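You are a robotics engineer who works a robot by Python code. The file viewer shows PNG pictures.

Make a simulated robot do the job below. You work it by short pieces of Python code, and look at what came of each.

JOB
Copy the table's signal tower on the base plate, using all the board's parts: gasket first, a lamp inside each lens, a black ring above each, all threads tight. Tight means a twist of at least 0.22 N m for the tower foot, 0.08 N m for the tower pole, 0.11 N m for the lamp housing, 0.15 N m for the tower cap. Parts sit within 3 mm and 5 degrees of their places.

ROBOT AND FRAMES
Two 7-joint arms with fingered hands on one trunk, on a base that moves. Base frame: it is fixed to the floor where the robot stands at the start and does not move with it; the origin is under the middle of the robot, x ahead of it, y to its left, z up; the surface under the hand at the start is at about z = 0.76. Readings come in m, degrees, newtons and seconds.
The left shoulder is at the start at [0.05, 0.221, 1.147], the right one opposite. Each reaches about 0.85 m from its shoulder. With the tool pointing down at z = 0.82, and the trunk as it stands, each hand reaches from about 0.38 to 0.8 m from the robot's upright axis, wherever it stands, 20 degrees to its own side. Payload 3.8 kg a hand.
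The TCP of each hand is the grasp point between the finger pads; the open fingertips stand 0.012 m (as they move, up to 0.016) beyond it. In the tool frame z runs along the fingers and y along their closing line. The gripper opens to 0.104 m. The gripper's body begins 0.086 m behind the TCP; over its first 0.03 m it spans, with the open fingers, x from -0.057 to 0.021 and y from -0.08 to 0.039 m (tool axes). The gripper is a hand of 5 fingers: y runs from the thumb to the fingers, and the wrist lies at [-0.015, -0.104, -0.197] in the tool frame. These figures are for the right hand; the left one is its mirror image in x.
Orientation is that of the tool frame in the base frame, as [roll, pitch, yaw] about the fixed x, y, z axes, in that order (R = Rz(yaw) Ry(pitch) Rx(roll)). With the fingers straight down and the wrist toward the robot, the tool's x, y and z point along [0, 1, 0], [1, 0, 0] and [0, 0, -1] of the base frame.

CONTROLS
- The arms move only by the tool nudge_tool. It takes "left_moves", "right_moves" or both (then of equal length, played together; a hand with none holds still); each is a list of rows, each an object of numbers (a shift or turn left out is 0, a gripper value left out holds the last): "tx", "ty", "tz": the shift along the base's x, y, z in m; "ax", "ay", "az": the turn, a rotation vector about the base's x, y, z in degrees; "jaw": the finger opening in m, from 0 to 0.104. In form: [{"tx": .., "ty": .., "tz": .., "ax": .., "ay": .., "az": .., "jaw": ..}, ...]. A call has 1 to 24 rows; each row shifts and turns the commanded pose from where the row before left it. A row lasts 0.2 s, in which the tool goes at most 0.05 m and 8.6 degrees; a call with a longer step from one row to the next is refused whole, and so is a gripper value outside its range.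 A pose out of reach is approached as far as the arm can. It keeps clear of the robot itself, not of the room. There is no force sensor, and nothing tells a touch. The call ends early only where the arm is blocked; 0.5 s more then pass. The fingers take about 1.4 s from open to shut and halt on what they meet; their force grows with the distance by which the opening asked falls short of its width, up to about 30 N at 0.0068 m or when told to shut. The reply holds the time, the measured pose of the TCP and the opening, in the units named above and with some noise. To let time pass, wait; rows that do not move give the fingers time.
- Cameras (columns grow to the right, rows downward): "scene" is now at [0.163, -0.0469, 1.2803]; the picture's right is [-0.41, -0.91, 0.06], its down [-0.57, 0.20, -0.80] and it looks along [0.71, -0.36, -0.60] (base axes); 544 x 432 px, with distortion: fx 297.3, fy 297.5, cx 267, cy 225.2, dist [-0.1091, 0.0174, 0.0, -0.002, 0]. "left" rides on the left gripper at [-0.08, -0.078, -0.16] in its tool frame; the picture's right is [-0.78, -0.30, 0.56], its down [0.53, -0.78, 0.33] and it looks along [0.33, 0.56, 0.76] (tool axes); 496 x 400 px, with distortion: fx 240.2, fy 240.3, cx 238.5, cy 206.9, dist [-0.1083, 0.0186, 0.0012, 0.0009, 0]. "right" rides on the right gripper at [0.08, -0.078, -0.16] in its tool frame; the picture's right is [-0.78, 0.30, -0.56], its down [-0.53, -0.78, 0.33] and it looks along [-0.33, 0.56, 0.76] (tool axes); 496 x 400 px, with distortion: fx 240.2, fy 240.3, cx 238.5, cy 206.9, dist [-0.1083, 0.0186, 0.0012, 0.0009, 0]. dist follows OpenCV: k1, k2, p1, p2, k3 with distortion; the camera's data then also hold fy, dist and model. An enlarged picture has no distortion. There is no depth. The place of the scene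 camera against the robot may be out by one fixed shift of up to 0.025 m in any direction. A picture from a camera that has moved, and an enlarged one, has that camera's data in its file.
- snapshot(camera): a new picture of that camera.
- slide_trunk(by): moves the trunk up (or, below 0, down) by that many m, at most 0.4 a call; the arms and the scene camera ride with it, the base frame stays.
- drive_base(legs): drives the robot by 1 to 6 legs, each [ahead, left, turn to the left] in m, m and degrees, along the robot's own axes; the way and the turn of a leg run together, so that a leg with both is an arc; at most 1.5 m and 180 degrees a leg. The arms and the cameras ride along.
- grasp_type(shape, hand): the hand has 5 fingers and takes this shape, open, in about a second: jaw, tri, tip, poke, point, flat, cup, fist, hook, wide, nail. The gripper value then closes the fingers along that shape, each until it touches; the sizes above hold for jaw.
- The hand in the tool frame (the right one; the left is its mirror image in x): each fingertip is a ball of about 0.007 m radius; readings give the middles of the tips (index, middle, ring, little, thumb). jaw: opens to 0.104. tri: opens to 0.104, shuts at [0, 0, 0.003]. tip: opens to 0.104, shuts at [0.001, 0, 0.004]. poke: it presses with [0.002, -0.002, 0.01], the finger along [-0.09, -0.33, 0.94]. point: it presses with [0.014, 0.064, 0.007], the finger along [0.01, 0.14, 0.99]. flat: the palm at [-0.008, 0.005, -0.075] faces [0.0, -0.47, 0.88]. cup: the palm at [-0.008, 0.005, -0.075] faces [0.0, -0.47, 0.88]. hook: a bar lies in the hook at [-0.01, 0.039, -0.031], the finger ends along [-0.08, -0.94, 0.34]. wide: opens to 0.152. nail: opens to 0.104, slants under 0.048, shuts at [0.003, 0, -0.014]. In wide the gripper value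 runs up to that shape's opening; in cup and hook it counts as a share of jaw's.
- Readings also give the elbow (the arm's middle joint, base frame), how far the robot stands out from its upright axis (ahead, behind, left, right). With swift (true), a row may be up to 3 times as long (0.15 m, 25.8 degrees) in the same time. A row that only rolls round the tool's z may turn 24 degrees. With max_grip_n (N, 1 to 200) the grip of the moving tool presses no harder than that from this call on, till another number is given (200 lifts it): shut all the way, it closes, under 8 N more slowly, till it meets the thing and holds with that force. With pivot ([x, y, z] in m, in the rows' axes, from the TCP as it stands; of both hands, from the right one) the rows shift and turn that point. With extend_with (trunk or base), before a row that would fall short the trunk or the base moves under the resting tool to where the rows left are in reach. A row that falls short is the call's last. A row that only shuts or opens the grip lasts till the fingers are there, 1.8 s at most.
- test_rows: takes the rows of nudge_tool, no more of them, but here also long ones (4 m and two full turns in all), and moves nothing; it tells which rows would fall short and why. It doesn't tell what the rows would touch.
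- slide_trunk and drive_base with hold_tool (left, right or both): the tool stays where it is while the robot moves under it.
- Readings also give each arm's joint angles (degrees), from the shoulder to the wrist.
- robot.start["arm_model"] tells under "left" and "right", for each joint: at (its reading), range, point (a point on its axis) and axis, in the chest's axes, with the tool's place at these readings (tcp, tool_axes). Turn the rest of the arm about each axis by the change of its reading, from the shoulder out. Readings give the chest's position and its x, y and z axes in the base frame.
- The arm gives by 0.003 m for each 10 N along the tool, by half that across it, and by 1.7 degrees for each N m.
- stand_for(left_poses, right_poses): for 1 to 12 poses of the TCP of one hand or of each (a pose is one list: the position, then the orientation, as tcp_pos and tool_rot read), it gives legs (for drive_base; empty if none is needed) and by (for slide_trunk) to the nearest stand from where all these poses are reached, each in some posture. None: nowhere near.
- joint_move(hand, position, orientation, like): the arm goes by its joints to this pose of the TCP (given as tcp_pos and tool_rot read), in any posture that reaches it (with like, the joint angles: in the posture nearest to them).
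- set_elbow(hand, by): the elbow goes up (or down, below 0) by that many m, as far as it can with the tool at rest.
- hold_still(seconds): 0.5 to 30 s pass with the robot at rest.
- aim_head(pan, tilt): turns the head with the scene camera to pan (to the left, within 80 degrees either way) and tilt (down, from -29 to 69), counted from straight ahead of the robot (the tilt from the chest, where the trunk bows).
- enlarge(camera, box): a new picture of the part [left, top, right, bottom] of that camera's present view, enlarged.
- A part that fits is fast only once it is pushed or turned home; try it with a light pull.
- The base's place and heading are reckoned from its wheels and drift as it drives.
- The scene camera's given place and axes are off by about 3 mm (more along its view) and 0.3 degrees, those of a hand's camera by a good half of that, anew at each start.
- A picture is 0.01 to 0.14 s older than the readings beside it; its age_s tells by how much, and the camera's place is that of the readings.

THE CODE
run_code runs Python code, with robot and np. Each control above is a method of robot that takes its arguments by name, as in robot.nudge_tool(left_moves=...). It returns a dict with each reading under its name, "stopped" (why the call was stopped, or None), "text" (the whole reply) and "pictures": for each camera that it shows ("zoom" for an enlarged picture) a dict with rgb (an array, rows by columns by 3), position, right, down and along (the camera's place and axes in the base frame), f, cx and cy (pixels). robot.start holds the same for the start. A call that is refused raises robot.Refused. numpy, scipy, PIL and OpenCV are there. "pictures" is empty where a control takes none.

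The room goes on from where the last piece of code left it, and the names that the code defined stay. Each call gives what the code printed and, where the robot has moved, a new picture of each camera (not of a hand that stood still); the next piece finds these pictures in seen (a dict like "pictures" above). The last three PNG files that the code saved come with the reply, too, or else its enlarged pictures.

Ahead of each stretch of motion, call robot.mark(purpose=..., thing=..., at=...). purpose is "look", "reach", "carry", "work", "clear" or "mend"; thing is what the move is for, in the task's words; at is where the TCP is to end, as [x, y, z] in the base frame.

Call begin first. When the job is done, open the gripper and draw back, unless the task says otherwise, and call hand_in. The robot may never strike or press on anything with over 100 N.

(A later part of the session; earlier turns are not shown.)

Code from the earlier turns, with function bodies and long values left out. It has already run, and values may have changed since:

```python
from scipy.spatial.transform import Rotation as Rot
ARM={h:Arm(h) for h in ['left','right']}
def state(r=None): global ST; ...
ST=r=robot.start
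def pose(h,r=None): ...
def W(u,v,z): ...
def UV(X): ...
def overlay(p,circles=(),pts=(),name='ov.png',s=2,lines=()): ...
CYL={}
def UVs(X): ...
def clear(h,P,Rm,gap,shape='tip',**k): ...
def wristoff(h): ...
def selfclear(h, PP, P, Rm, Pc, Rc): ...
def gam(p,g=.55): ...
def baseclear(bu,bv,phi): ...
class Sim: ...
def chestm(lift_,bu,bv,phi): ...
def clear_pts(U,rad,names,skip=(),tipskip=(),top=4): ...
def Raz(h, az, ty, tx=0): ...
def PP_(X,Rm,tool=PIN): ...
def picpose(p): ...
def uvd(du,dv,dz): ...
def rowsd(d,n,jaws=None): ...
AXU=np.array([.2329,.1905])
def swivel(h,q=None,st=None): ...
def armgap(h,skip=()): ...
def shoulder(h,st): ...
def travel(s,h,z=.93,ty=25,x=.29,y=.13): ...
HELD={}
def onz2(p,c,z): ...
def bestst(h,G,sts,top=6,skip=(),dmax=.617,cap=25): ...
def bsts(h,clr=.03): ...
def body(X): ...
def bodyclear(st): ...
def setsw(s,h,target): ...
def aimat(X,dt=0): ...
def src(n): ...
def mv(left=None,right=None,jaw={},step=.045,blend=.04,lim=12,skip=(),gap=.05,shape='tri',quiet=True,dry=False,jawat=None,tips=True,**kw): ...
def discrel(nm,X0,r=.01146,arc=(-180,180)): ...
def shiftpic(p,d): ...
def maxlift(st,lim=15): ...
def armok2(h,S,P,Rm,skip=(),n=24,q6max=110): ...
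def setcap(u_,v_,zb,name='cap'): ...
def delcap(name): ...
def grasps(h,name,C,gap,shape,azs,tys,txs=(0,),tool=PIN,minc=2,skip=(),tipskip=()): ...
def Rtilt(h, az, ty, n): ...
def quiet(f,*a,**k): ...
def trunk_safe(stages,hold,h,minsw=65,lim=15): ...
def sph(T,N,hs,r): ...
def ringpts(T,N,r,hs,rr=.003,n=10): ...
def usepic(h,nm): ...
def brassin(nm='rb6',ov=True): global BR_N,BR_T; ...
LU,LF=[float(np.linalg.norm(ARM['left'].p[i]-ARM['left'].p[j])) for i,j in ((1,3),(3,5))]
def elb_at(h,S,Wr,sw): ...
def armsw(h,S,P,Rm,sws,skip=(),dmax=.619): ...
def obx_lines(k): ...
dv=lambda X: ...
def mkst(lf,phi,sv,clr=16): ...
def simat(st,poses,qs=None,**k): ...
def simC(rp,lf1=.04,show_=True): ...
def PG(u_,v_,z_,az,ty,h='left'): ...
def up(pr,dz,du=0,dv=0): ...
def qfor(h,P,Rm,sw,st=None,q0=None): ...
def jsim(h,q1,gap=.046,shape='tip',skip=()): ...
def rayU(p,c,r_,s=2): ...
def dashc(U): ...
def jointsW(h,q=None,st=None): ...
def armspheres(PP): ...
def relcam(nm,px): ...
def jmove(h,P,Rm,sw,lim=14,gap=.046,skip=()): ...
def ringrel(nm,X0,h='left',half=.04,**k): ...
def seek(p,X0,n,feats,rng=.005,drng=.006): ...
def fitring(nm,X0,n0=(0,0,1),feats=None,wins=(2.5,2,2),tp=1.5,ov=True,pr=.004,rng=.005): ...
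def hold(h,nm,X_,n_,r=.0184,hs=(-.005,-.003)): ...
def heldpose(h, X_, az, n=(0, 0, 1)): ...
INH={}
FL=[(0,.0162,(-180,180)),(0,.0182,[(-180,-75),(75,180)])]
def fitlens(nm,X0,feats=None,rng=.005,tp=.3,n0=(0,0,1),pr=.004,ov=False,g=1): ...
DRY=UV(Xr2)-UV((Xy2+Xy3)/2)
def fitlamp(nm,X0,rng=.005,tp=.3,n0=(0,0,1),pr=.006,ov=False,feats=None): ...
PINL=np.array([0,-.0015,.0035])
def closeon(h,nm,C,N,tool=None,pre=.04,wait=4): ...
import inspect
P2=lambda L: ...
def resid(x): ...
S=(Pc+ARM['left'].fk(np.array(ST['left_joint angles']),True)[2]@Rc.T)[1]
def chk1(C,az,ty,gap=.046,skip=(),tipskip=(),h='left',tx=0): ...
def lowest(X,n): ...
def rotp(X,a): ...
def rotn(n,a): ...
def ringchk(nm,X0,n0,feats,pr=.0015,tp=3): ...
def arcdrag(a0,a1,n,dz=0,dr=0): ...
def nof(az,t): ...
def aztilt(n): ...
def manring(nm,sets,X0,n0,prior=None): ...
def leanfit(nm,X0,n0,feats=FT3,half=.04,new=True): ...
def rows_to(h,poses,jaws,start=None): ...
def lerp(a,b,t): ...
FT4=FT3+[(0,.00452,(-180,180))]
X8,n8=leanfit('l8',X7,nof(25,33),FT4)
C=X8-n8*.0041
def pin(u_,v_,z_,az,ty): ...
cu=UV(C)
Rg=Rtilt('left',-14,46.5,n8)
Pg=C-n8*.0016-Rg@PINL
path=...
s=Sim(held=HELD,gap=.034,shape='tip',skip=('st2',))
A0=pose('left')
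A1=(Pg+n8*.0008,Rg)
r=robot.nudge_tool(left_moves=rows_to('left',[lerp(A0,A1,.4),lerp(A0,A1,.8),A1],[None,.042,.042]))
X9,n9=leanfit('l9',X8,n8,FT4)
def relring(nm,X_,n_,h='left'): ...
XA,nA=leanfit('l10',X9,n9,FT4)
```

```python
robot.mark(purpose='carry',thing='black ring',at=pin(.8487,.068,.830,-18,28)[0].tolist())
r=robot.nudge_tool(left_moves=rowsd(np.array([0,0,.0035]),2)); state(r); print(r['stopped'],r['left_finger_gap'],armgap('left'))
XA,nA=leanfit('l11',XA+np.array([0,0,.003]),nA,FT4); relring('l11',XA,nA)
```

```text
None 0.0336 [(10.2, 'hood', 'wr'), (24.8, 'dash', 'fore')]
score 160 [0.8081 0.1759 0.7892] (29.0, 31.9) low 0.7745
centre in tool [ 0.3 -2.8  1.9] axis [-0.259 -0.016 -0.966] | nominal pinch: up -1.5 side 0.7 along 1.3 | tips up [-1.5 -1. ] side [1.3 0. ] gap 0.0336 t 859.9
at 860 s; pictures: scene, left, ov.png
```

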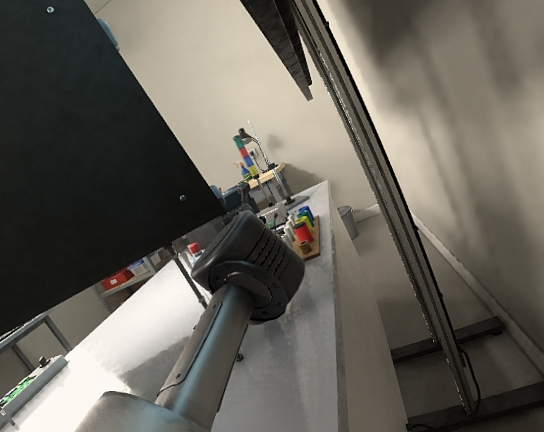

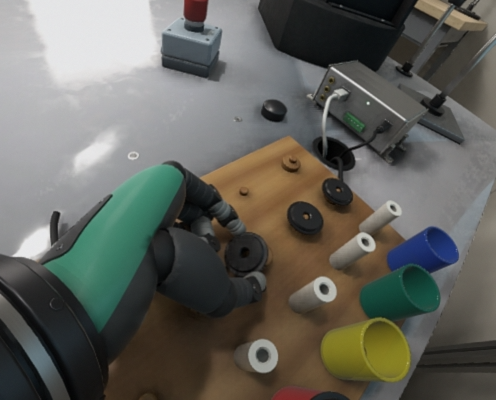

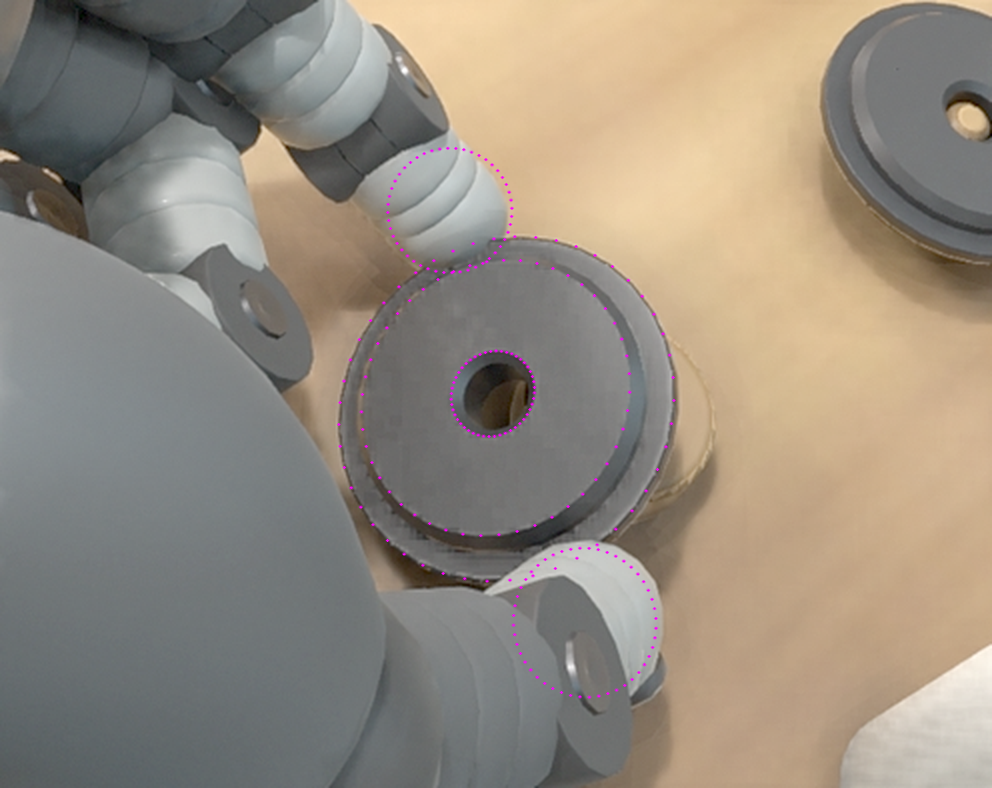

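```python
hold('left','l11',XA,nA)
r=mv(left=path[2:6]+[pin(.8475,.072,.848,-19,30)],step=.02,blend=.012,gap=.034,shape='tip',skip=('st2',),lim=0,tips=False)
P_,R_=pose('left'); XA,nA=leanfit('l12',P_+R_@INH['left'][0],R_@INH['left'][1],FT4,half=.055); relring('l12',XA,nA)
```

```text
rows 17 clear [(0.5, 'board', 'l', 'held'), (3.3, 'rpeg3', 'l', 'held'), (4.0, 'bpeg', 'l', 'ring')] err 0.0000 
   left [0.8457 0.0738 0.8512] q [135.9, 23.5, 82.8, 34.0, -116.2, -59.9, 70.0] swivel (-93.3, 0.062) [(20.4, 'dash', 'fore'), (37.9, 'table', 'shoulder')]
score 170 [0.848  0.0729 0.8529] (23.5, 15.2) low 0.8412
centre in tool [ 0.1 -3.1  1.5] axis [-0.252 -0.004 -0.968] | nominal pinch: up -1.9 side 0.6 along 1.6 | tips up [-1.7 -1.8] side [ 1.1 -0.1] gap 0.0336 t 863.7
at 864 s; pictures: scene, left, ov.png
```

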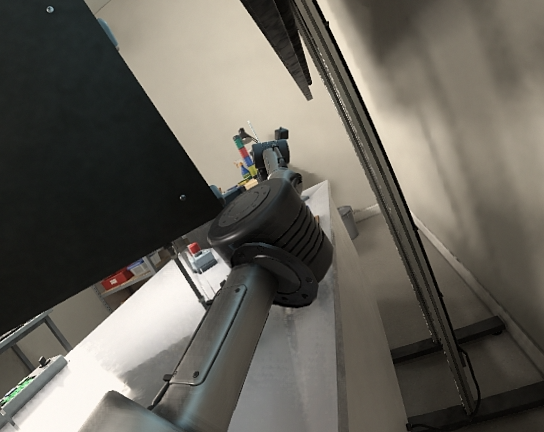

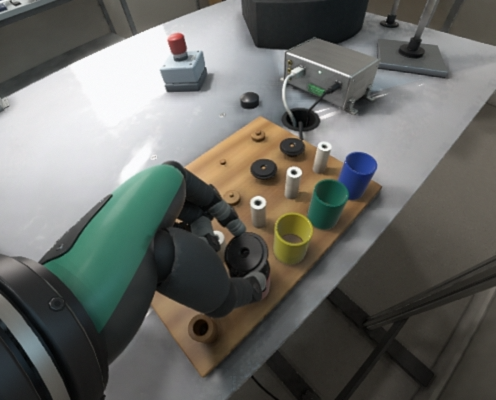

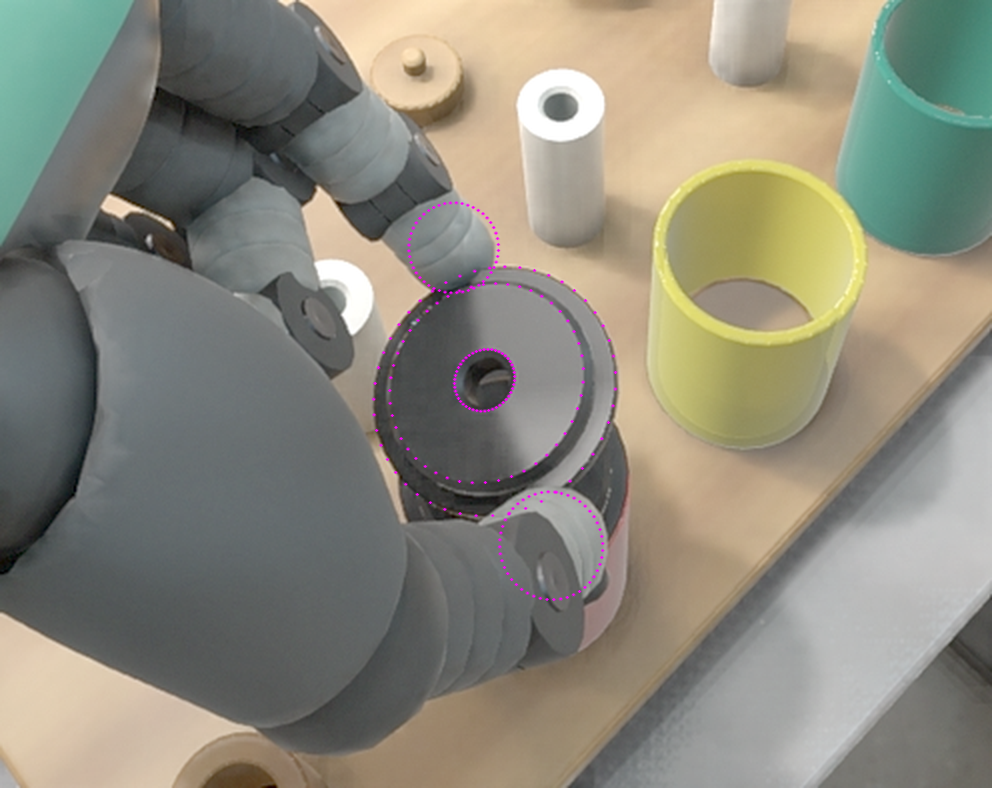

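```python
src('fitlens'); print(FL,DRY)
XY_=fitlens('l12',W(.7895,.067,.823)); XY_=XY_[0] if isinstance(XY_,tuple) else XY_
XR=XY_+DRY; print(UV(XY_),UV(XR))
overlay(gam('l12'),circles=[(XY_,.0182),(XR+np.array([0,0,.0022]),.01836),(XR+np.array([0,0,.0052]),.01454),(XR-np.array([0,0,.049]),.0182)])
```

```text
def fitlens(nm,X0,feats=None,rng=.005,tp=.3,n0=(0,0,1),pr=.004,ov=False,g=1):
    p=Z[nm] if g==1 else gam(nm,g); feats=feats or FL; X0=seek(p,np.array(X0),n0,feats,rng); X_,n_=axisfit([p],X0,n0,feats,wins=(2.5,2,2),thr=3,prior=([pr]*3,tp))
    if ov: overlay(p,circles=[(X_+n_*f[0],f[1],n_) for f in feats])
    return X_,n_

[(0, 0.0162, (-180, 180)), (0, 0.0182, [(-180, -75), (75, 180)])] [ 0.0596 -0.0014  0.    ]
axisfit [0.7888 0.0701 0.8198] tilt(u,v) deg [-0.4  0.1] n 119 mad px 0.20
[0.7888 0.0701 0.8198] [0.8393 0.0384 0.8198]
at 864 s; pictures: ov.png
```

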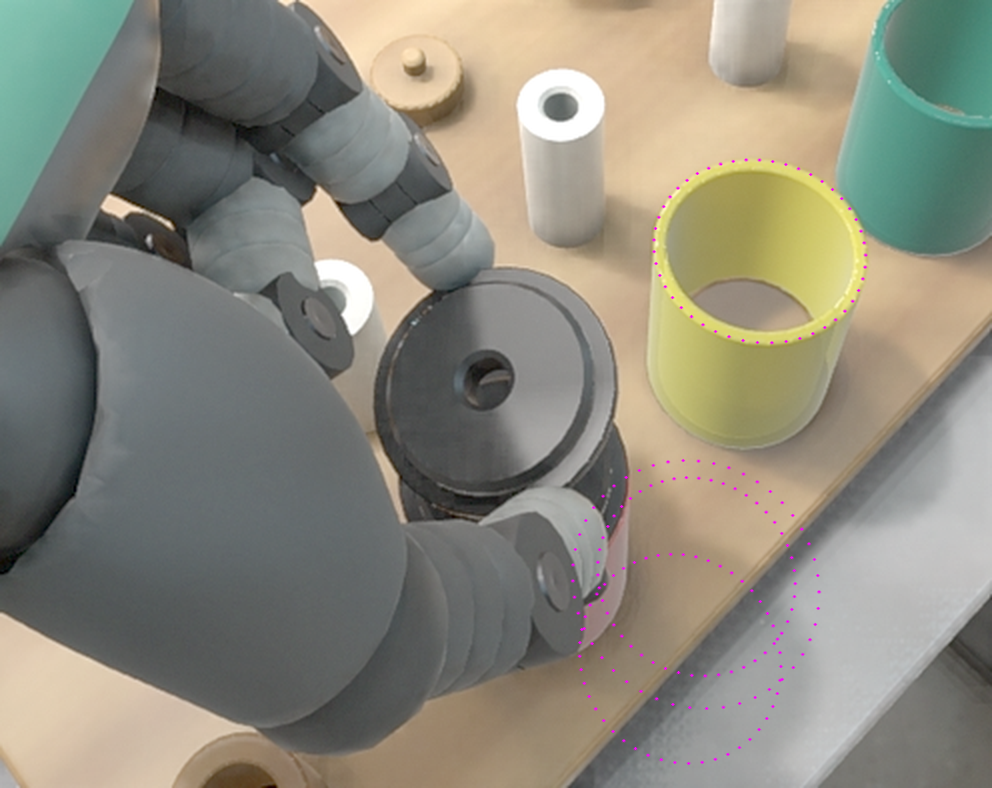

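```python
XR=XY_+uvd(*DRY); print(UV(XR)); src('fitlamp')
print(UV(fitlamp('l12',W(.7904,.118,.817))[0]))
overlay(gam('l12'),circles=[(XY_,.0182),(XY_-np.array([0,0,.049]),.0182),(XR+np.array([0,0,.0022]),.01836),(XR+np.array([0,0,.0052]),.01454),(XR+np.array([0,0,.0052]),.0045),(XR-np.array([0,0,.049]),.0182)])
```

```text
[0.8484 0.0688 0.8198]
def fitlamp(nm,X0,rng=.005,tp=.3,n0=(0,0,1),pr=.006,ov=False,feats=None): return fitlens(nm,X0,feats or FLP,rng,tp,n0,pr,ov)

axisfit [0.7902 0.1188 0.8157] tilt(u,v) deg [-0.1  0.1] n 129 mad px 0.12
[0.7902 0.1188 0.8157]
at 864 s; pictures: ov.png
```

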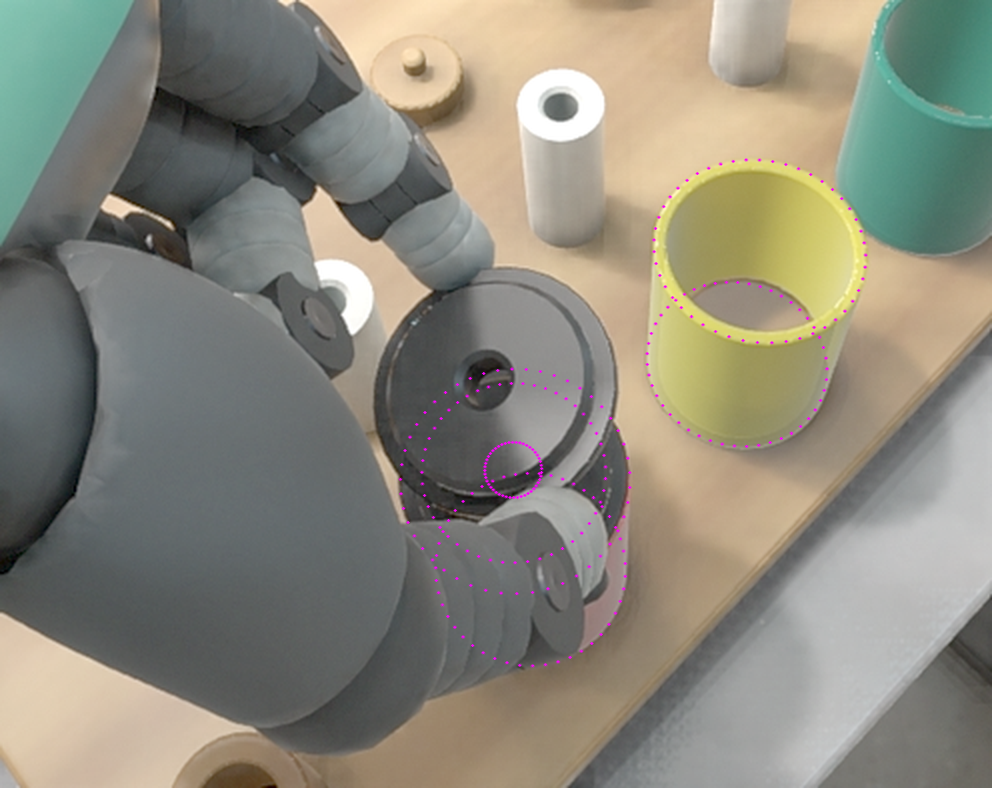

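```python
hold('left','l12',XA,nA); T_,N_=INH['left']
top=XR+np.array([0,0,.0057])
Rp=Raz('left',-17,26.5); npl=Rp@N_; print(aztilt(npl))
t=np.radians(aztilt(npl)[1]); Cb=top+uvd(-.0014,-.0005,.0145*np.sin(t)-.0008)   # bottom face centre at touchdown
Pp=Cb+npl*.0082-Rp@T_; print(UV(Pp),armsw('left',S,Pp,Rp,(-85,-100)))
A0=pose('left'); A1=(Pp+np.array([0,0,.006]),Rp); A2=(Pp,Rp)
rows=rows_to('left',[lerp(A0,A1,.35),lerp(A0,A1,.75),A1,lerp(A1,A2,.6),A2],[None]*5); print(robot.test_rows(left_moves=rows)['text'][:200])
r=robot.nudge_tool(left_moves=rows); state(r); print(r['stopped'],r['left_finger_gap'],swivel('left'),armgap('left'))
P_,R_=pose('left'); XA,nA=leanfit('l13',P_+R_@T_,R_@N_,FT4,half=.055); relring('l13',XA,nA)
XY2=fitlens('l13',XY_)[0]; print('bottom - stack top',((UV(XA-nA*.0082)-UV(XY2+uvd(*DRY)+[0,0,.0057]))*1000).round(1))
```

```text
(27.7, 11.9)
[0.8468 0.0716 0.8331] ((10.7, 'dash', 'fore'), np.float64(0.6133814718005556))
every row is in reach
left fingertips at the last pose, as now bent (base frame): [[1.164, -0.343, 0.831], [1.203, -0.36, 0.876], [1.213, -0.375, 0.876], [1.22, -0.385, 0.876], [1.207, -0.321, 0.832]]
None 0.0336 (-94.5, 0.063) [(20.8, 'dash', 'fore'), (37.9, 'table', 'shoulder')]
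score 139 [0.849  0.0655 0.8369] (26.7, 7.6) low 0.8268
centre in tool [ 0.2 -2.9  1.6] axis [-0.332 -0.011 -0.943] | nominal pinch: up -1.7 side 0.8 along 1.4 | tips up [-1.6 -1.5] side [1.3 0.1] gap 0.0336 t 865.0
axisfit [0.7887 0.0691 0.8205] tilt(u,v) deg [-0.4  0.2] n 114 mad px 0.25
bottom - stack top [-0.3 -2.8  2.6]
at 865 s; pictures: scene, left, ov.png
```

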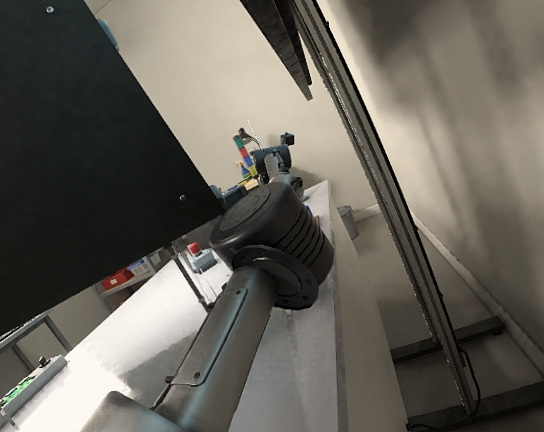

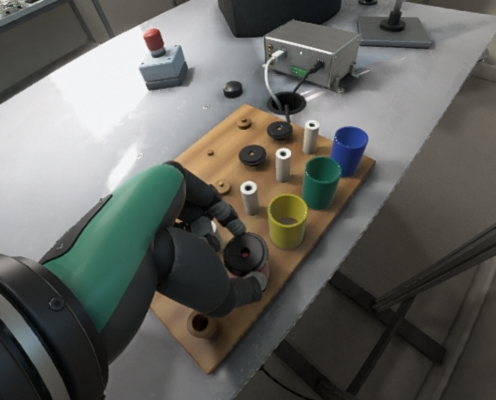

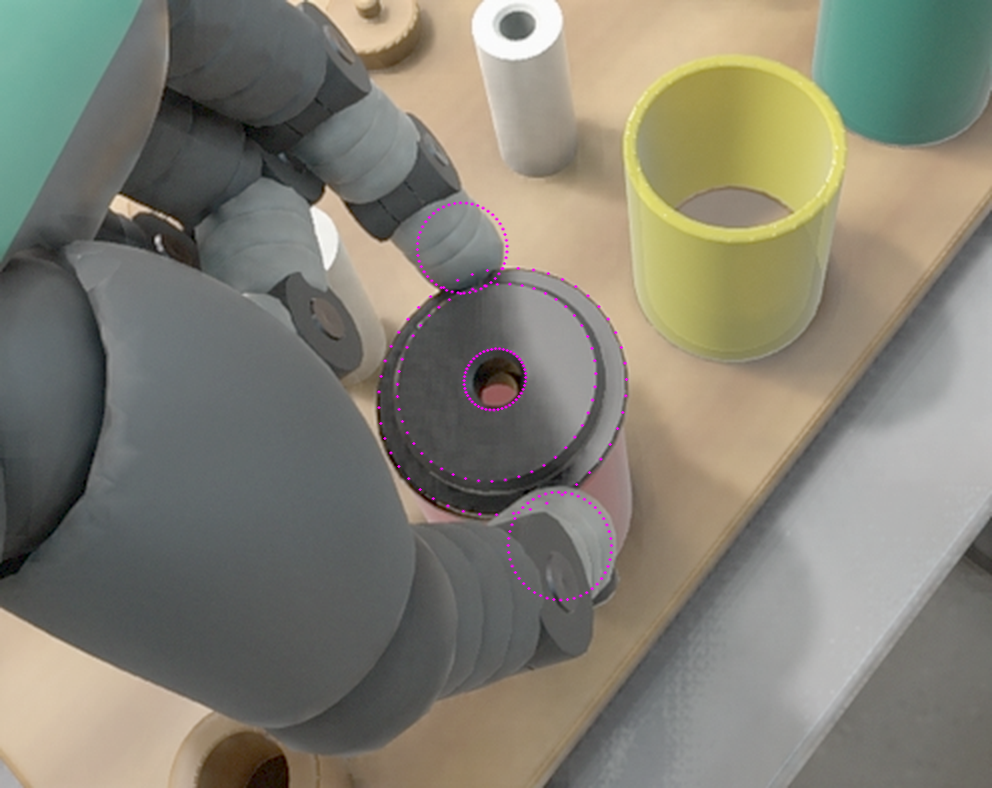

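```python
d=uvd(0,.0015,-.0015)
r=robot.nudge_tool(left_moves=rowsd(d,2)); state(r)
robot.mark(purpose='clear',thing='black ring',at=(pose('left')[0]+np.array([0,0,.016])).tolist())
r=robot.nudge_tool(left_moves=[dict(jaw=.046)]); state(r); print(r['stopped'],r['left_finger_gap'])
XB,nB=leanfit('l14',XA+d,nof(26,1),FT4,half=.055); relring('l14',XB,nB)
XY2=fitlens('l14',XY_)[0]; print('bottom - stack top',((UV(XB-nB*.0082)-UV(XY2+uvd(*DRY)+[0,0,.0057]))*1000).round(1))
HELD.pop('left',None)
```

```text
None 0.0448
score 172 [0.8499 0.0663 0.8357] (124.4, 0.6) low 0.8274
centre in tool [ 0.1 -3.4  1. ] axis [-0.452  0.005 -0.892] | nominal pinch: up -2.1 side 1.2 along 1.9 | tips up [-2.4 -1.7] side [ 1.2 -0.8] gap 0.0448 t 866.9
axisfit [0.7899 0.0695 0.8201] tilt(u,v) deg [-0.5  0.3] n 114 mad px 0.19
bottom - stack top [ 0.5 -1.9  1.8]
at 867 s; pictures: scene, left, ov.png
```

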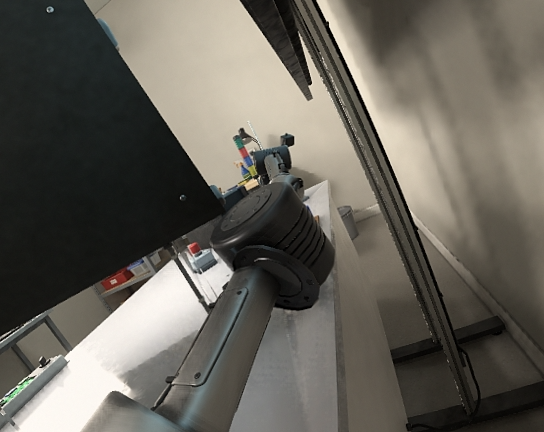

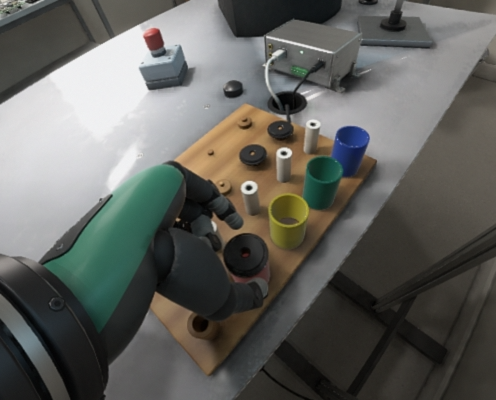

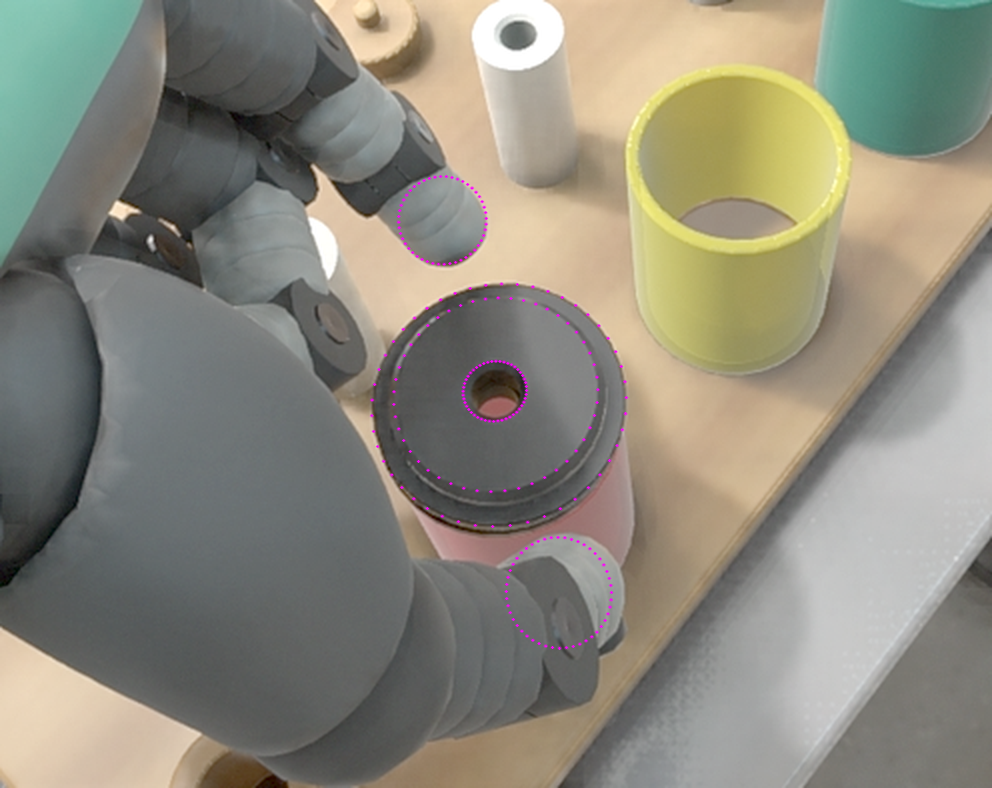

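```python
CYL['st2']=(.8496,.0668,.0185,.8275,.836)
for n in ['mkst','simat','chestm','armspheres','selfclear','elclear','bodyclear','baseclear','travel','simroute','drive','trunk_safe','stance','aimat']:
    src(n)
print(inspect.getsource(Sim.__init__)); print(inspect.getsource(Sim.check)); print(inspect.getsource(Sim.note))
```

```text
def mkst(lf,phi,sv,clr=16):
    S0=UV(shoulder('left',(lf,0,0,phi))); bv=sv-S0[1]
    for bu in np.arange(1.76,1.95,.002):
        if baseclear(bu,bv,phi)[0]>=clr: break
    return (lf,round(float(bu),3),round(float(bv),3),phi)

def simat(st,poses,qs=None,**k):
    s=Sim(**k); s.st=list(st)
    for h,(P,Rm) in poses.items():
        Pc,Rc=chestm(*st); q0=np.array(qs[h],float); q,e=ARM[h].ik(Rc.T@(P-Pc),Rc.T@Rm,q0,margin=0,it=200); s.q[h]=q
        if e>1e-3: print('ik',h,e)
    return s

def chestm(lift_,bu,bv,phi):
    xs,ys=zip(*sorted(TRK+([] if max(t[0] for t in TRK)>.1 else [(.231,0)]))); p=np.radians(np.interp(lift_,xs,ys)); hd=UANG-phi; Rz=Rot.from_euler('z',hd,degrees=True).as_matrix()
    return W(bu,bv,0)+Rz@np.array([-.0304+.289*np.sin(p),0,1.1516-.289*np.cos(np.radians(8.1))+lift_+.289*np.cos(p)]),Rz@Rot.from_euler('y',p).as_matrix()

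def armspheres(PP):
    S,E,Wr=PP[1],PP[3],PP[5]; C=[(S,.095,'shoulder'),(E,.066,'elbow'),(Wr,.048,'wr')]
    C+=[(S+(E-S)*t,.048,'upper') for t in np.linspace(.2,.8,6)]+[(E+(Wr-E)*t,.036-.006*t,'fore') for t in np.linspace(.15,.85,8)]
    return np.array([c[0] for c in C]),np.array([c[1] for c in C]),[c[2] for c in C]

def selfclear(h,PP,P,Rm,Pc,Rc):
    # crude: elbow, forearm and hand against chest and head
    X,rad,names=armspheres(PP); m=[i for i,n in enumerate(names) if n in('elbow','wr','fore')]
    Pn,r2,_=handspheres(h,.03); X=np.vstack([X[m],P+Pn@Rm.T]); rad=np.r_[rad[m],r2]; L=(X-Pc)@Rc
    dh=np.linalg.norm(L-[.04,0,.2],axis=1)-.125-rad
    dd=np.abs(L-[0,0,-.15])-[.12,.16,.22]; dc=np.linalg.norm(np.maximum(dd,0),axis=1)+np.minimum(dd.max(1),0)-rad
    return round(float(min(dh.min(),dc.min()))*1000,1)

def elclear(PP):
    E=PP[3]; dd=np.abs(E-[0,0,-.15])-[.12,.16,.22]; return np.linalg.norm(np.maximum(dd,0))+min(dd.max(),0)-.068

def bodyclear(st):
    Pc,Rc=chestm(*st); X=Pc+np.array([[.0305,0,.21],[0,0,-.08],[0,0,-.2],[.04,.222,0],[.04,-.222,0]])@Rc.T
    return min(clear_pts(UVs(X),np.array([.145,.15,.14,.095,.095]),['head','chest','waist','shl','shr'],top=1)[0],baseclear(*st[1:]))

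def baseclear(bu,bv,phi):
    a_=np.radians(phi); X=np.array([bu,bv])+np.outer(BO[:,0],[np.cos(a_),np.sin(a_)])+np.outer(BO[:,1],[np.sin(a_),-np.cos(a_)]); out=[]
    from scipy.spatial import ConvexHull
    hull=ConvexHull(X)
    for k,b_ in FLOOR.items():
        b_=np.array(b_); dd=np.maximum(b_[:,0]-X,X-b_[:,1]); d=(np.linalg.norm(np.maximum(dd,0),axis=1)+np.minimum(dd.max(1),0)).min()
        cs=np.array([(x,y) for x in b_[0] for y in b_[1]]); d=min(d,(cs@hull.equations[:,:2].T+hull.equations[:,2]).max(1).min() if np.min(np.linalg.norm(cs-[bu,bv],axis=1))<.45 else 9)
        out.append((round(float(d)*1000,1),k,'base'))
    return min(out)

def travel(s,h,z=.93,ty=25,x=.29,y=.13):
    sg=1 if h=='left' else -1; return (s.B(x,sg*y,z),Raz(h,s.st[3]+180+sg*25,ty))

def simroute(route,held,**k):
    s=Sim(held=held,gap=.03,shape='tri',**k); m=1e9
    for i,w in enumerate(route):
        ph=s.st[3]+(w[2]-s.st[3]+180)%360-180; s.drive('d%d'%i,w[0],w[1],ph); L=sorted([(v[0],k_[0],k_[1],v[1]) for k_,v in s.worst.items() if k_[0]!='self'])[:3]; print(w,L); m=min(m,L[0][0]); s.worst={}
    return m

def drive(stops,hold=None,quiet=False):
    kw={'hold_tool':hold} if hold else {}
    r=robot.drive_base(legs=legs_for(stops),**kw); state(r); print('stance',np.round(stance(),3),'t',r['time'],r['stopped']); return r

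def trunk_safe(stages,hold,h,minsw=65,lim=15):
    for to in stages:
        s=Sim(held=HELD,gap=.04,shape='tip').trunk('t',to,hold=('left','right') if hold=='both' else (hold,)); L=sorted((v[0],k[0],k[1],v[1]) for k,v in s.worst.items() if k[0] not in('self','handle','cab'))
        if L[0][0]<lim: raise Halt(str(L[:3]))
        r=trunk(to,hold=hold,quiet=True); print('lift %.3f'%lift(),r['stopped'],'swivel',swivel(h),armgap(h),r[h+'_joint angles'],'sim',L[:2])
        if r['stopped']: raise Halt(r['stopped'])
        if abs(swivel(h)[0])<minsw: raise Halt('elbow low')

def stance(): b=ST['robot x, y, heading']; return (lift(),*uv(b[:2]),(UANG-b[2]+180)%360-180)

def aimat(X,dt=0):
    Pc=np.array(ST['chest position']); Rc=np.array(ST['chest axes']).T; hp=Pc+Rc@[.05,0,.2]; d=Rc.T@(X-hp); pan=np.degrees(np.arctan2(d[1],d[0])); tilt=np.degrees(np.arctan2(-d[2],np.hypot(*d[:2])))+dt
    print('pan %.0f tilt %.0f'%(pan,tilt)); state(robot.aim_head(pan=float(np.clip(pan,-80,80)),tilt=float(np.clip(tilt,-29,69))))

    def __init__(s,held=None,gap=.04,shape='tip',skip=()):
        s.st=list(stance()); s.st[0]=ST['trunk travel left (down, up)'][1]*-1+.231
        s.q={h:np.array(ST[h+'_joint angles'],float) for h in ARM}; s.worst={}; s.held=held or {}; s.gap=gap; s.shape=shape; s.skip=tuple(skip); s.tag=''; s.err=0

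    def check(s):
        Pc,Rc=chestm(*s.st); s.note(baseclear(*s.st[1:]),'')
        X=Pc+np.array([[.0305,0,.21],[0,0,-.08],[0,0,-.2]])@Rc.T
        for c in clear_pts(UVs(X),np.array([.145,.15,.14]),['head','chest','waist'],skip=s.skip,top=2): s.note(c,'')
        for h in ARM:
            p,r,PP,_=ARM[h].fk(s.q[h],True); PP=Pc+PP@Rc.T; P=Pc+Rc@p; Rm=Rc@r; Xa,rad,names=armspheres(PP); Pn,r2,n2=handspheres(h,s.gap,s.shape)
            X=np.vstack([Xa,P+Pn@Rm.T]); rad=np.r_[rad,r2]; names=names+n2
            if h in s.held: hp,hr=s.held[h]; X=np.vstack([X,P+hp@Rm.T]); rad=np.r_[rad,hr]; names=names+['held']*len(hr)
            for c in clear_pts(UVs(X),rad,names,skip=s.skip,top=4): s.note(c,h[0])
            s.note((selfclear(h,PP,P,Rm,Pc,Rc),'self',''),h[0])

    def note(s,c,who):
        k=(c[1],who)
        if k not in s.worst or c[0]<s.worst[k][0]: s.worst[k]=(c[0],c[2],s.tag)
at 867 s; pictures: none, as the robot has not moved
```

```python
STC=(-.224,-.1975,-.11,44)
Pc,Rc=chestm(*STC); SL=shoulder('left',STC); SR=shoulder('right',STC); print(UV(SL),UV(SR),'head',UV(Pc+Rc@[.0305,0,.21]),bodyclear(STC))
print(ARM['left'].__dict__.keys())
print([ (j['range']) for j in robot.start['arm_model']['left']['joints']] if 'joints' in robot.start['arm_model']['left'] else robot.start['arm_model']['left'])
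print(LU,LF)
```

```text
[ 0.0659 -0.1631  0.8689] [-0.2413  0.155   0.8689] head [-0.0157  0.0656  1.0535] (12.0, 'cab', 'base')
dict_keys(['h', 'q0', 'rng', 'p', 'a', 't', 'R'])
{'at': [80.18, 20.85, -54.48, 116.26, 44.74, -115.17, 68.06], 'range': [[-66.0, 170.0], [-23.0, 147.0], [-147.0, 147.0], [2.0, 144.0], [-164.0, 164.0], [-115.0, 115.0], [-172.0, 172.0]], 'point': [[0.0397, 0.1522, 0.0002], [0.0397, 0.2212, 0.0002], [0.1204, 0.2524, -0.0137], [0.32, 0.3027, -0.0308], [0.3429, 0.214, 0.0285], [0.3289, 0.0268, 0.1488], [0.3679, 0.0268, 0.11]], 'axis': [[0.0, -1.0, 0.0001], [0.1703, 0.0001, 0.9854], [-0.9208, -0.356, 0.1592], [0.0652, -0.543, -0.8372], [0.0626, 0.8395, -0.5397], [-0.6547, -0.3736, -0.6571], [-0.7084, 0.0, 0.7058]], 'slides': [False, False, False, False, False, False, False], 'tcp': [0.4601, 0.0118, -0.0317], 'tool_axes': [[0.0, 1.0, 0.0], [0.99, 0.0, 0.141], [0.141, 0.0, -0.99]]}
0.29354955288673157 0.32932685891071806
at 867 s; pictures: none, as the robot has not moved
```

```python
def rotv(a,t): return Rot.from_rotvec(np.outer(np.atleast_1d(t),a)).as_matrix()
def sub1(a,x,y):
    xp=x-np.outer(x@a,a) if x.ndim>1 else x-a*(x@a); yp=y-np.outer(y@a,a) if y.ndim>1 else y-a*(y@a)
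    return np.arctan2(np.cross(xp,yp)@a,(xp*yp).sum(-1))
def euler3(a1,a2,a3,Rm):
    # R = rot(a1,t1) rot(a2,t2) rot(a3,t3); two branches
    y=Rm@a3; c=a1@a2; al=(c*(a2@a3)-y@a1)/(c*c-1); be=(c*(y@a1)-a2@a3)/(c*c-1); cr=np.cross(a1,a2)
    g2=(1-al**2-be**2-2*al*be*c)/(cr@cr); g=np.sqrt(np.maximum(g2,0)); out=[]
    for sg in (1,-1):
        z=np.outer(al,a1)+np.outer(be,a2)+np.outer(sg*g,cr); t2=sub1(a2,a3,z); t1=sub1(a1,z,y)
        R12=rotv(a1,t1)@rotv(a2,t2); x=np.cross(a3,a2); x/=np.linalg.norm(x); t3=sub1(a3,x,np.einsum('nji,njk,k->ni',R12,Rm,x)); out.append(np.c_[t1,t2,t3])
    return out
def allq(h,st,P,Rm,sws=np.arange(-180,180,10.),margin=3):
    A_=ARM[h]; Pc,Rc=chestm(*st); p=Rc.T@(P-Pc); r=Rc.T@Rm; S0,E0,W0=A_.p[1],A_.p[3],A_.p[5]; a=A_.a/np.linalg.norm(A_.a,axis=1)[:,None]
    Rt=r@A_.R.T; Wr=p+Rt@(W0-A_.t); D=np.linalg.norm(Wr-S0)
    t4s=np.radians(np.linspace(A_.rng[3,0]+1,A_.rng[3,1]-1,300)-A_.q0[3]); Ws=E0+rotv(a[3],t4s)@(W0-E0); Ds=np.linalg.norm(Ws-S0,axis=1); i0=Ds.argmax()
    if D>Ds[i0] or D<Ds[-1]: return []
    t4=np.interp(-D,-Ds[i0:],t4s[i0:]); R4=rotv(a[3],t4)[0]; W1=E0+R4@(W0-E0)
    def fr(ax,e): ax=ax/np.linalg.norm(ax); e=e-ax*(e@ax); e/=np.linalg.norm(e); return np.c_[ax,e,np.cross(ax,e)]
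    F0=fr(W1-S0,E0-S0); ax=(Wr-S0)/D; dn=Rc.T@np.array([0,0,-1.]); dn-=ax*(dn@ax); dn/=np.linalg.norm(dn); out=np.cross(ax,dn)*(1 if h=='left' else -1)
    R3=np.array([fr(ax,dn*np.cos(w)+out*np.sin(w))@F0.T for w in np.radians(sws)]); Rw=np.einsum('ij,nkj,kl->nil',R4.T,R3,Rt); res=[]
    for sh in euler3(a[0],a[1],a[2],R3):
        for wr in euler3(a[4],a[5],a[6],Rw):
            q=A_.q0+np.degrees(np.c_[sh,np.full(len(sws),t4),wr]); mid=A_.rng.mean(1); q=(q-mid+180)%360-180+mid
            okk=((q>=A_.rng[:,0]+np.where(np.arange(7)==3,0,margin))&(q<=A_.rng[:,1]-np.where(np.arange(7)==3,0,margin))).all(1)
            res+=[(sws[i],q[i]) for i in np.where(okk)[0]]
    return res
P_,R_=pose('left'); L=allq('left',Sim().st,P_,R_)
for sw,q in L[:30]: 
    Pc,Rc=chestm(*Sim().st); p,r=ARM['left'].fk(q); print(sw,q.round(0),np.linalg.norm(Pc+Rc@p-P_).round(4),swivel('left',q))
print(ST['left_joint angles'])
```

```text
-130.0 [ 147.   26.  113.   33. -153.  -53.   72.] 0.0001 (-130.1, 0.06)
-120.0 [ 144.   25.  105.   33. -142.  -54.   69.] 0.0001 (-120.1, 0.06)
-110.0 [ 141.   25.   97.   33. -131.  -56.   67.] 0.0001 (-110.1, 0.06)
-100.0 [ 138.   25.   89.   33. -120.  -58.   65.] 0.0001 (-100.1, 0.06)
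-90.0 [ 134.   25.   80.   33. -110.  -61.   63.] 0.0001 (-90.1, 0.06)
-80.0 [ 131.   26.   72.   33. -100.  -63.   63.] 0.0001 (-80.1, 0.06)
-70.0 [128.  27.  64.  33. -90. -66.  62.] 0.0001 (-70.1, 0.06)
-60.0 [125.  28.  56.  33. -81. -69.  63.] 0.0001 (-60.1, 0.06)
-50.0 [122.  30.  48.  33. -71. -71.  63.] 0.0001 (-50.0, 0.06)
-40.0 [120.  32.  39.  33. -62. -74.  64.] 0.0001 (-40.0, 0.06)
-30.0 [118.  35.  31.  33. -53. -76.  66.] 0.0001 (-30.0, 0.06)
-20.0 [116.  37.  22.  33. -43. -78.  68.] 0.0001 (-20.0, 0.06)
-10.0 [115.  40.  14.  33. -34. -80.  70.] 0.0001 (-10.0, 0.06)
0.0 [114.  43.   5.  33. -25. -81.  72.] 0.0001 (-0.0, 0.06)
10.0 [114.  46.  -5.  33. -16. -82.  75.] 0.0001 (10.0, 0.06)
20.0 [115.  49. -15.  33.  -6. -82.  77.] 0.0001 (20.0, 0.06)
30.0 [117.  52. -26.  33.   3. -82.  80.] 0.0 (30.0, 0.06)
40.0 [119.  55. -38.  33.  12. -82.  83.] 0.0 (40.0, 0.06)
50.0 [123.  57. -50.  33.  21. -81.  85.] 0.0 (50.0, 0.06)
60.0 [128.  58. -64.  33.  31. -80.  88.] 0.0 (60.0, 0.06)
70.0 [133.  59. -78.  33.  40. -79.  90.] 0.0 (70.0, 0.06)
80.0 [139.  60. -92.  33.  49. -77.  92.] 0.0 (80.0, 0.06)
90.0 [ 145.   59. -107.   33.   58.  -75.   94.] 0.0 (90.0, 0.06)
100.0 [ 150.   58. -121.   33.   68.  -72.   95.] 0.0 (100.0, 0.06)
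110.0 [ 155.   56. -134.   33.   77.  -70.   96.] 0.0001 (110.0, 0.06)
-160.0 [156.  31. 138.  33.  -8.  51. -98.] 0.0001 (-160.0, 0.06)
-150.0 [ 153.   29.  130.   33.    4.   51. -102.] 0.0001 (-150.0, 0.06)
-140.0 [ 150.   28.  121.   33.   15.   52. -105.] 0.0001 (-140.0, 0.06)
-130.0 [ 147.   26.  113.   33.   27.   53. -108.] 0.0001 (-130.0, 0.06)
-120.0 [ 144.   25.  105.   33.   38.   54. -111.] 0.0001 (-120.0, 0.06)
[135.2, 23.7, 84.6, 34.6, -114.3, -59.0, 63.4]
at 867 s; pictures: none, as the robot has not moved
```

```python
def postures(h,st,P,Rm,skip=(),sws=np.arange(-180,180,15.),gap=.036,lim=12,slim=0,branch=None):
    Pc,Rc=chestm(*st); out=[]
    for sw,q in allq(h,st,P,Rm,sws):
        if branch is not None and np.sign(q[5])!=branch: continue
        PP=Pc+ARM[h].fk(q,True)[2]@Rc.T; Xa,rad,names=armspheres(PP); c=clear_pts(UVs(Xa[1:]),rad[1:],names[1:],skip=skip,top=1)[0]; sc_=selfclear(h,PP,P,Rm,Pc,Rc)
        out.append((sw,q,c,sc_))
    return out
def swr(L,lim=12,slim=0):
    g=sorted(set(int(x[0]) for x in L if x[2][0]>=lim and x[3]>=slim)); 
    if not g: return '-' if L else 'x'
    runs=[[g[0],g[0]]]
    for x in g[1:]:
        if x-runs[-1][1]<=15: runs[-1][1]=x
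        else: runs.append([x,x])
    return ','.join('%d..%d'%tuple(r_) for r_ in runs)
import time; t0=time.time()
for ty in (40,55):
    for az in range(-170,-19,15):
        row=[]
        for z in (.99,1.06,1.13,1.2,1.25):
            P,Rm=PP_(W(*AXU,z),Raz('left',az,ty),PINL); ch=clear('left',P,Rm,.036,'tip',skip=('rod','housing','pole'),top=1)[0]
            L=postures('left',STC,P,Rm,branch=-1); row.append('%-22s'%(swr(L)+(' H%d'%ch[0] if ch[0]<15 else '')))
        print(ty,'%5d'%az,*row)
print(time.time()-t0)
```

```text
40  -170 x                      x                      x                      x                      x                     
40  -155 x                      x                      x                      x                      x                     
40  -140 -                      -                      x                      x                      x                     
40  -125 90..135                -                      -                      x                      x                     
40  -110 75..135                75..75                 -                      -                      x                     
40   -95 45..120                60..60                 -                      -                      x                     
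40   -80 30..120                45..60                 45..45                 -                      -                     
40   -65 30..120                30..75                 30..45                 30..30                 x                     
40   -50 30..105                30..90                 30..60                 45..45                 x                     
40   -35 30..90                 30..90                 45..75                 x                      x                     
40   -20 45..90                 45..90                 60..75                 x                      x                     
55  -170 x                      x                      x                      x                      x                     
55  -155 x                      x                      x                      x                      x                     
55  -140 -                      -                      x                      x                      x                     
55  -125 -                      90..105                -                      -                      x                     
55  -110 60..135                60..90                 -                      -                      -                     
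55   -95 30..135                45..75                 -                      -                      -                     
55   -80 30..120                30..75                 30..30                 -                      -                     
55   -65 30..105                15..90                 15..45                 15..15                 15..15                
55   -50 30..90,135..135        15..90                 15..60                 15..30                 15..15                
55   -35 30..90                 15..75                 15..75                 30..60                 x                     
55   -20 30..75                 30..75                 30..75                 x                      x                     
2.5610289573669434
at 867 s; pictures: none, as the robot has not moved
```

```python
def maxu(lf,bv,phi,clr=14):
    lo,hi=-.7,.1
    if bodyclear((lf,lo,bv,phi))[0]<clr: return None
    for bu in np.arange(-.5,.05,.01):
        if bodyclear((lf,bu,bv,phi))[0]<clr: break
    for b2 in np.arange(bu-.01,bu,.002):
        if bodyclear((lf,b2,bv,phi))[0]<clr: break
    return round(float(b2-.002),3)
t0=time.time(); CAND=[]
for lf in (-.224,-.18,-.14,-.10,-.06,0):
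    for phi in range(-10,81,10):
        for bv in np.arange(-.14,.3,.03):
            if baseclear(-.6,bv,phi)[0]<14: continue
            bu=maxu(lf,bv,phi)
            if bu is None: continue
            st=(lf,bu,round(float(bv),3),phi); 
            if bodyclear(st)[0]<14: continue
            Sx=UV(shoulder('left',st)); reach=np.sqrt(max(.615**2-(Sx[2]-.92)**2,0))+.199; umax=Sx[0]+np.sqrt(max(reach**2-(Sx[1]-.067)**2,0))
            CAND.append((umax,st,Sx))
print(time.time()-t0,len(CAND))
for lf in (-.224,-.18,-.14,-.10,-.06,0):
    for c in sorted([c for c in CAND if c[1][0]==lf],key=lambda c:-c[0])[:6]: print('%.3f'%c[0],c[1],c[2].round(3),bodyclear(c[1]))
```

```text
28.319535493850708 434
0.832 (-0.224, -0.2, -0.11, 40) [ 0.059 -0.181  0.869] (14.8, 'table', 'chest')
0.819 (-0.224, -0.222, -0.08, 40) [ 0.037 -0.151  0.869] (15.1, 'cab', 'base')
0.815 (-0.224, -0.246, -0.08, 50) [ 0.022 -0.105  0.869] (14.9, 'cab', 'base')
0.803 (-0.224, -0.246, -0.05, 40) [ 0.013 -0.121  0.869] (14.8, 'cab', 'base')
0.797 (-0.224, -0.214, -0.08, 30) [ 0.029 -0.195  0.869] (14.4, 'table', 'chest')
0.793 (-0.224, -0.274, -0.05, 50) [-0.006 -0.075  0.869] (14.0, 'cab', 'base')
0.800 (-0.18, -0.246, -0.08, 50) [ 0.008 -0.121  0.928] (14.9, 'cab', 'base')
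0.786 (-0.18, -0.246, -0.05, 40) [-0.003 -0.135  0.928] (14.8, 'cab', 'base')
0.779 (-0.18, -0.274, -0.05, 50) [-0.02  -0.091  0.928] (14.0, 'cab', 'base')
0.771 (-0.18, -0.268, -0.02, 40) [-0.025 -0.105  0.928] (14.8, 'cab', 'base')
0.768 (-0.18, -0.296, -0.05, 60) [-0.038 -0.046  0.928] (15.0, 'cab', 'base')
0.767 (-0.18, -0.244, -0.02, 30) [-0.019 -0.145  0.928] (14.1, 'cab', 'base')
0.760 (-0.14, -0.274, -0.05, 50) [-0.032 -0.106  0.98 ] (14.0, 'cab', 'base')
0.752 (-0.14, -0.296, -0.05, 60) [-0.048 -0.063  0.98 ] (15.0, 'cab', 'base')
0.750 (-0.14, -0.268, -0.02, 40) [-0.04  -0.117  0.98 ] (14.8, 'cab', 'base')
0.746 (-0.14, -0.294, -0.02, 50) [-0.052 -0.076  0.98 ] (15.6, 'cab', 'base')
0.739 (-0.14, -0.306, 0.01, 50) [-0.064 -0.046  0.98 ] (15.7, 'cab', 'base')
0.739 (-0.14, -0.314, -0.02, 60) [-0.066 -0.033  0.98 ] (14.6, 'cab', 'base')
0.732 (-0.1, -0.296, -0.05, 60) [-0.058 -0.081  1.031] (15.0, 'cab', 'base')
0.726 (-0.1, -0.312, 0.01, 80) [-0.078  0.062  1.031] (15.2, 'cab', 'base')
0.725 (-0.1, -0.312, 0.04, 80) [-0.078  0.092  1.031] (15.2, 'cab', 'base')
0.725 (-0.1, -0.312, -0.02, 80) [-0.078  0.032  1.031] (15.2, 'cab', 'base')
0.724 (-0.1, -0.312, 0.07, 80) [-0.078  0.122  1.031] (15.2, 'cab', 'base')
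0.723 (-0.1, -0.294, -0.02, 50) [-0.065 -0.092  1.031] (15.6, 'cab', 'base')
0.712 (-0.06, -0.312, 0.04, 80) [-0.081  0.074  1.078] (15.2, 'cab', 'base')
0.712 (-0.06, -0.312, 0.01, 80) [-0.081  0.044  1.078] (15.2, 'cab', 'base')
0.711 (-0.06, -0.312, 0.07, 80) [-0.081  0.104  1.078] (15.2, 'cab', 'base')
0.710 (-0.06, -0.312, -0.02, 80) [-0.081  0.014  1.078] (15.2, 'cab', 'base')
0.709 (-0.06, -0.312, 0.1, 80) [-0.081  0.134  1.078] (15.2, 'cab', 'base')
0.706 (-0.06, -0.312, 0.13, 80) [-0.081  0.164  1.078] (15.2, 'cab', 'base')
0.685 (0, -0.312, 0.07, 80) [-0.086  0.08   1.146] (15.2, 'cab', 'base')
0.685 (0, -0.312, 0.04, 80) [-0.086  0.05   1.146] (15.2, 'cab', 'base')
0.684 (0, -0.312, 0.1, 80) [-0.086  0.11   1.146] (15.2, 'cab', 'base')
0.682 (0, -0.312, 0.13, 80) [-0.086  0.14   1.146] (15.2, 'cab', 'base')
0.678 (0, -0.312, 0.16, 80) [-0.086  0.17   1.146] (15.2, 'cab', 'base')
0.672 (0, -0.324, 0.1, 70) [-0.099  0.071  1.146] (14.0, 'cab', 'base')
at 867 s; pictures: none, as the robot has not moved
```

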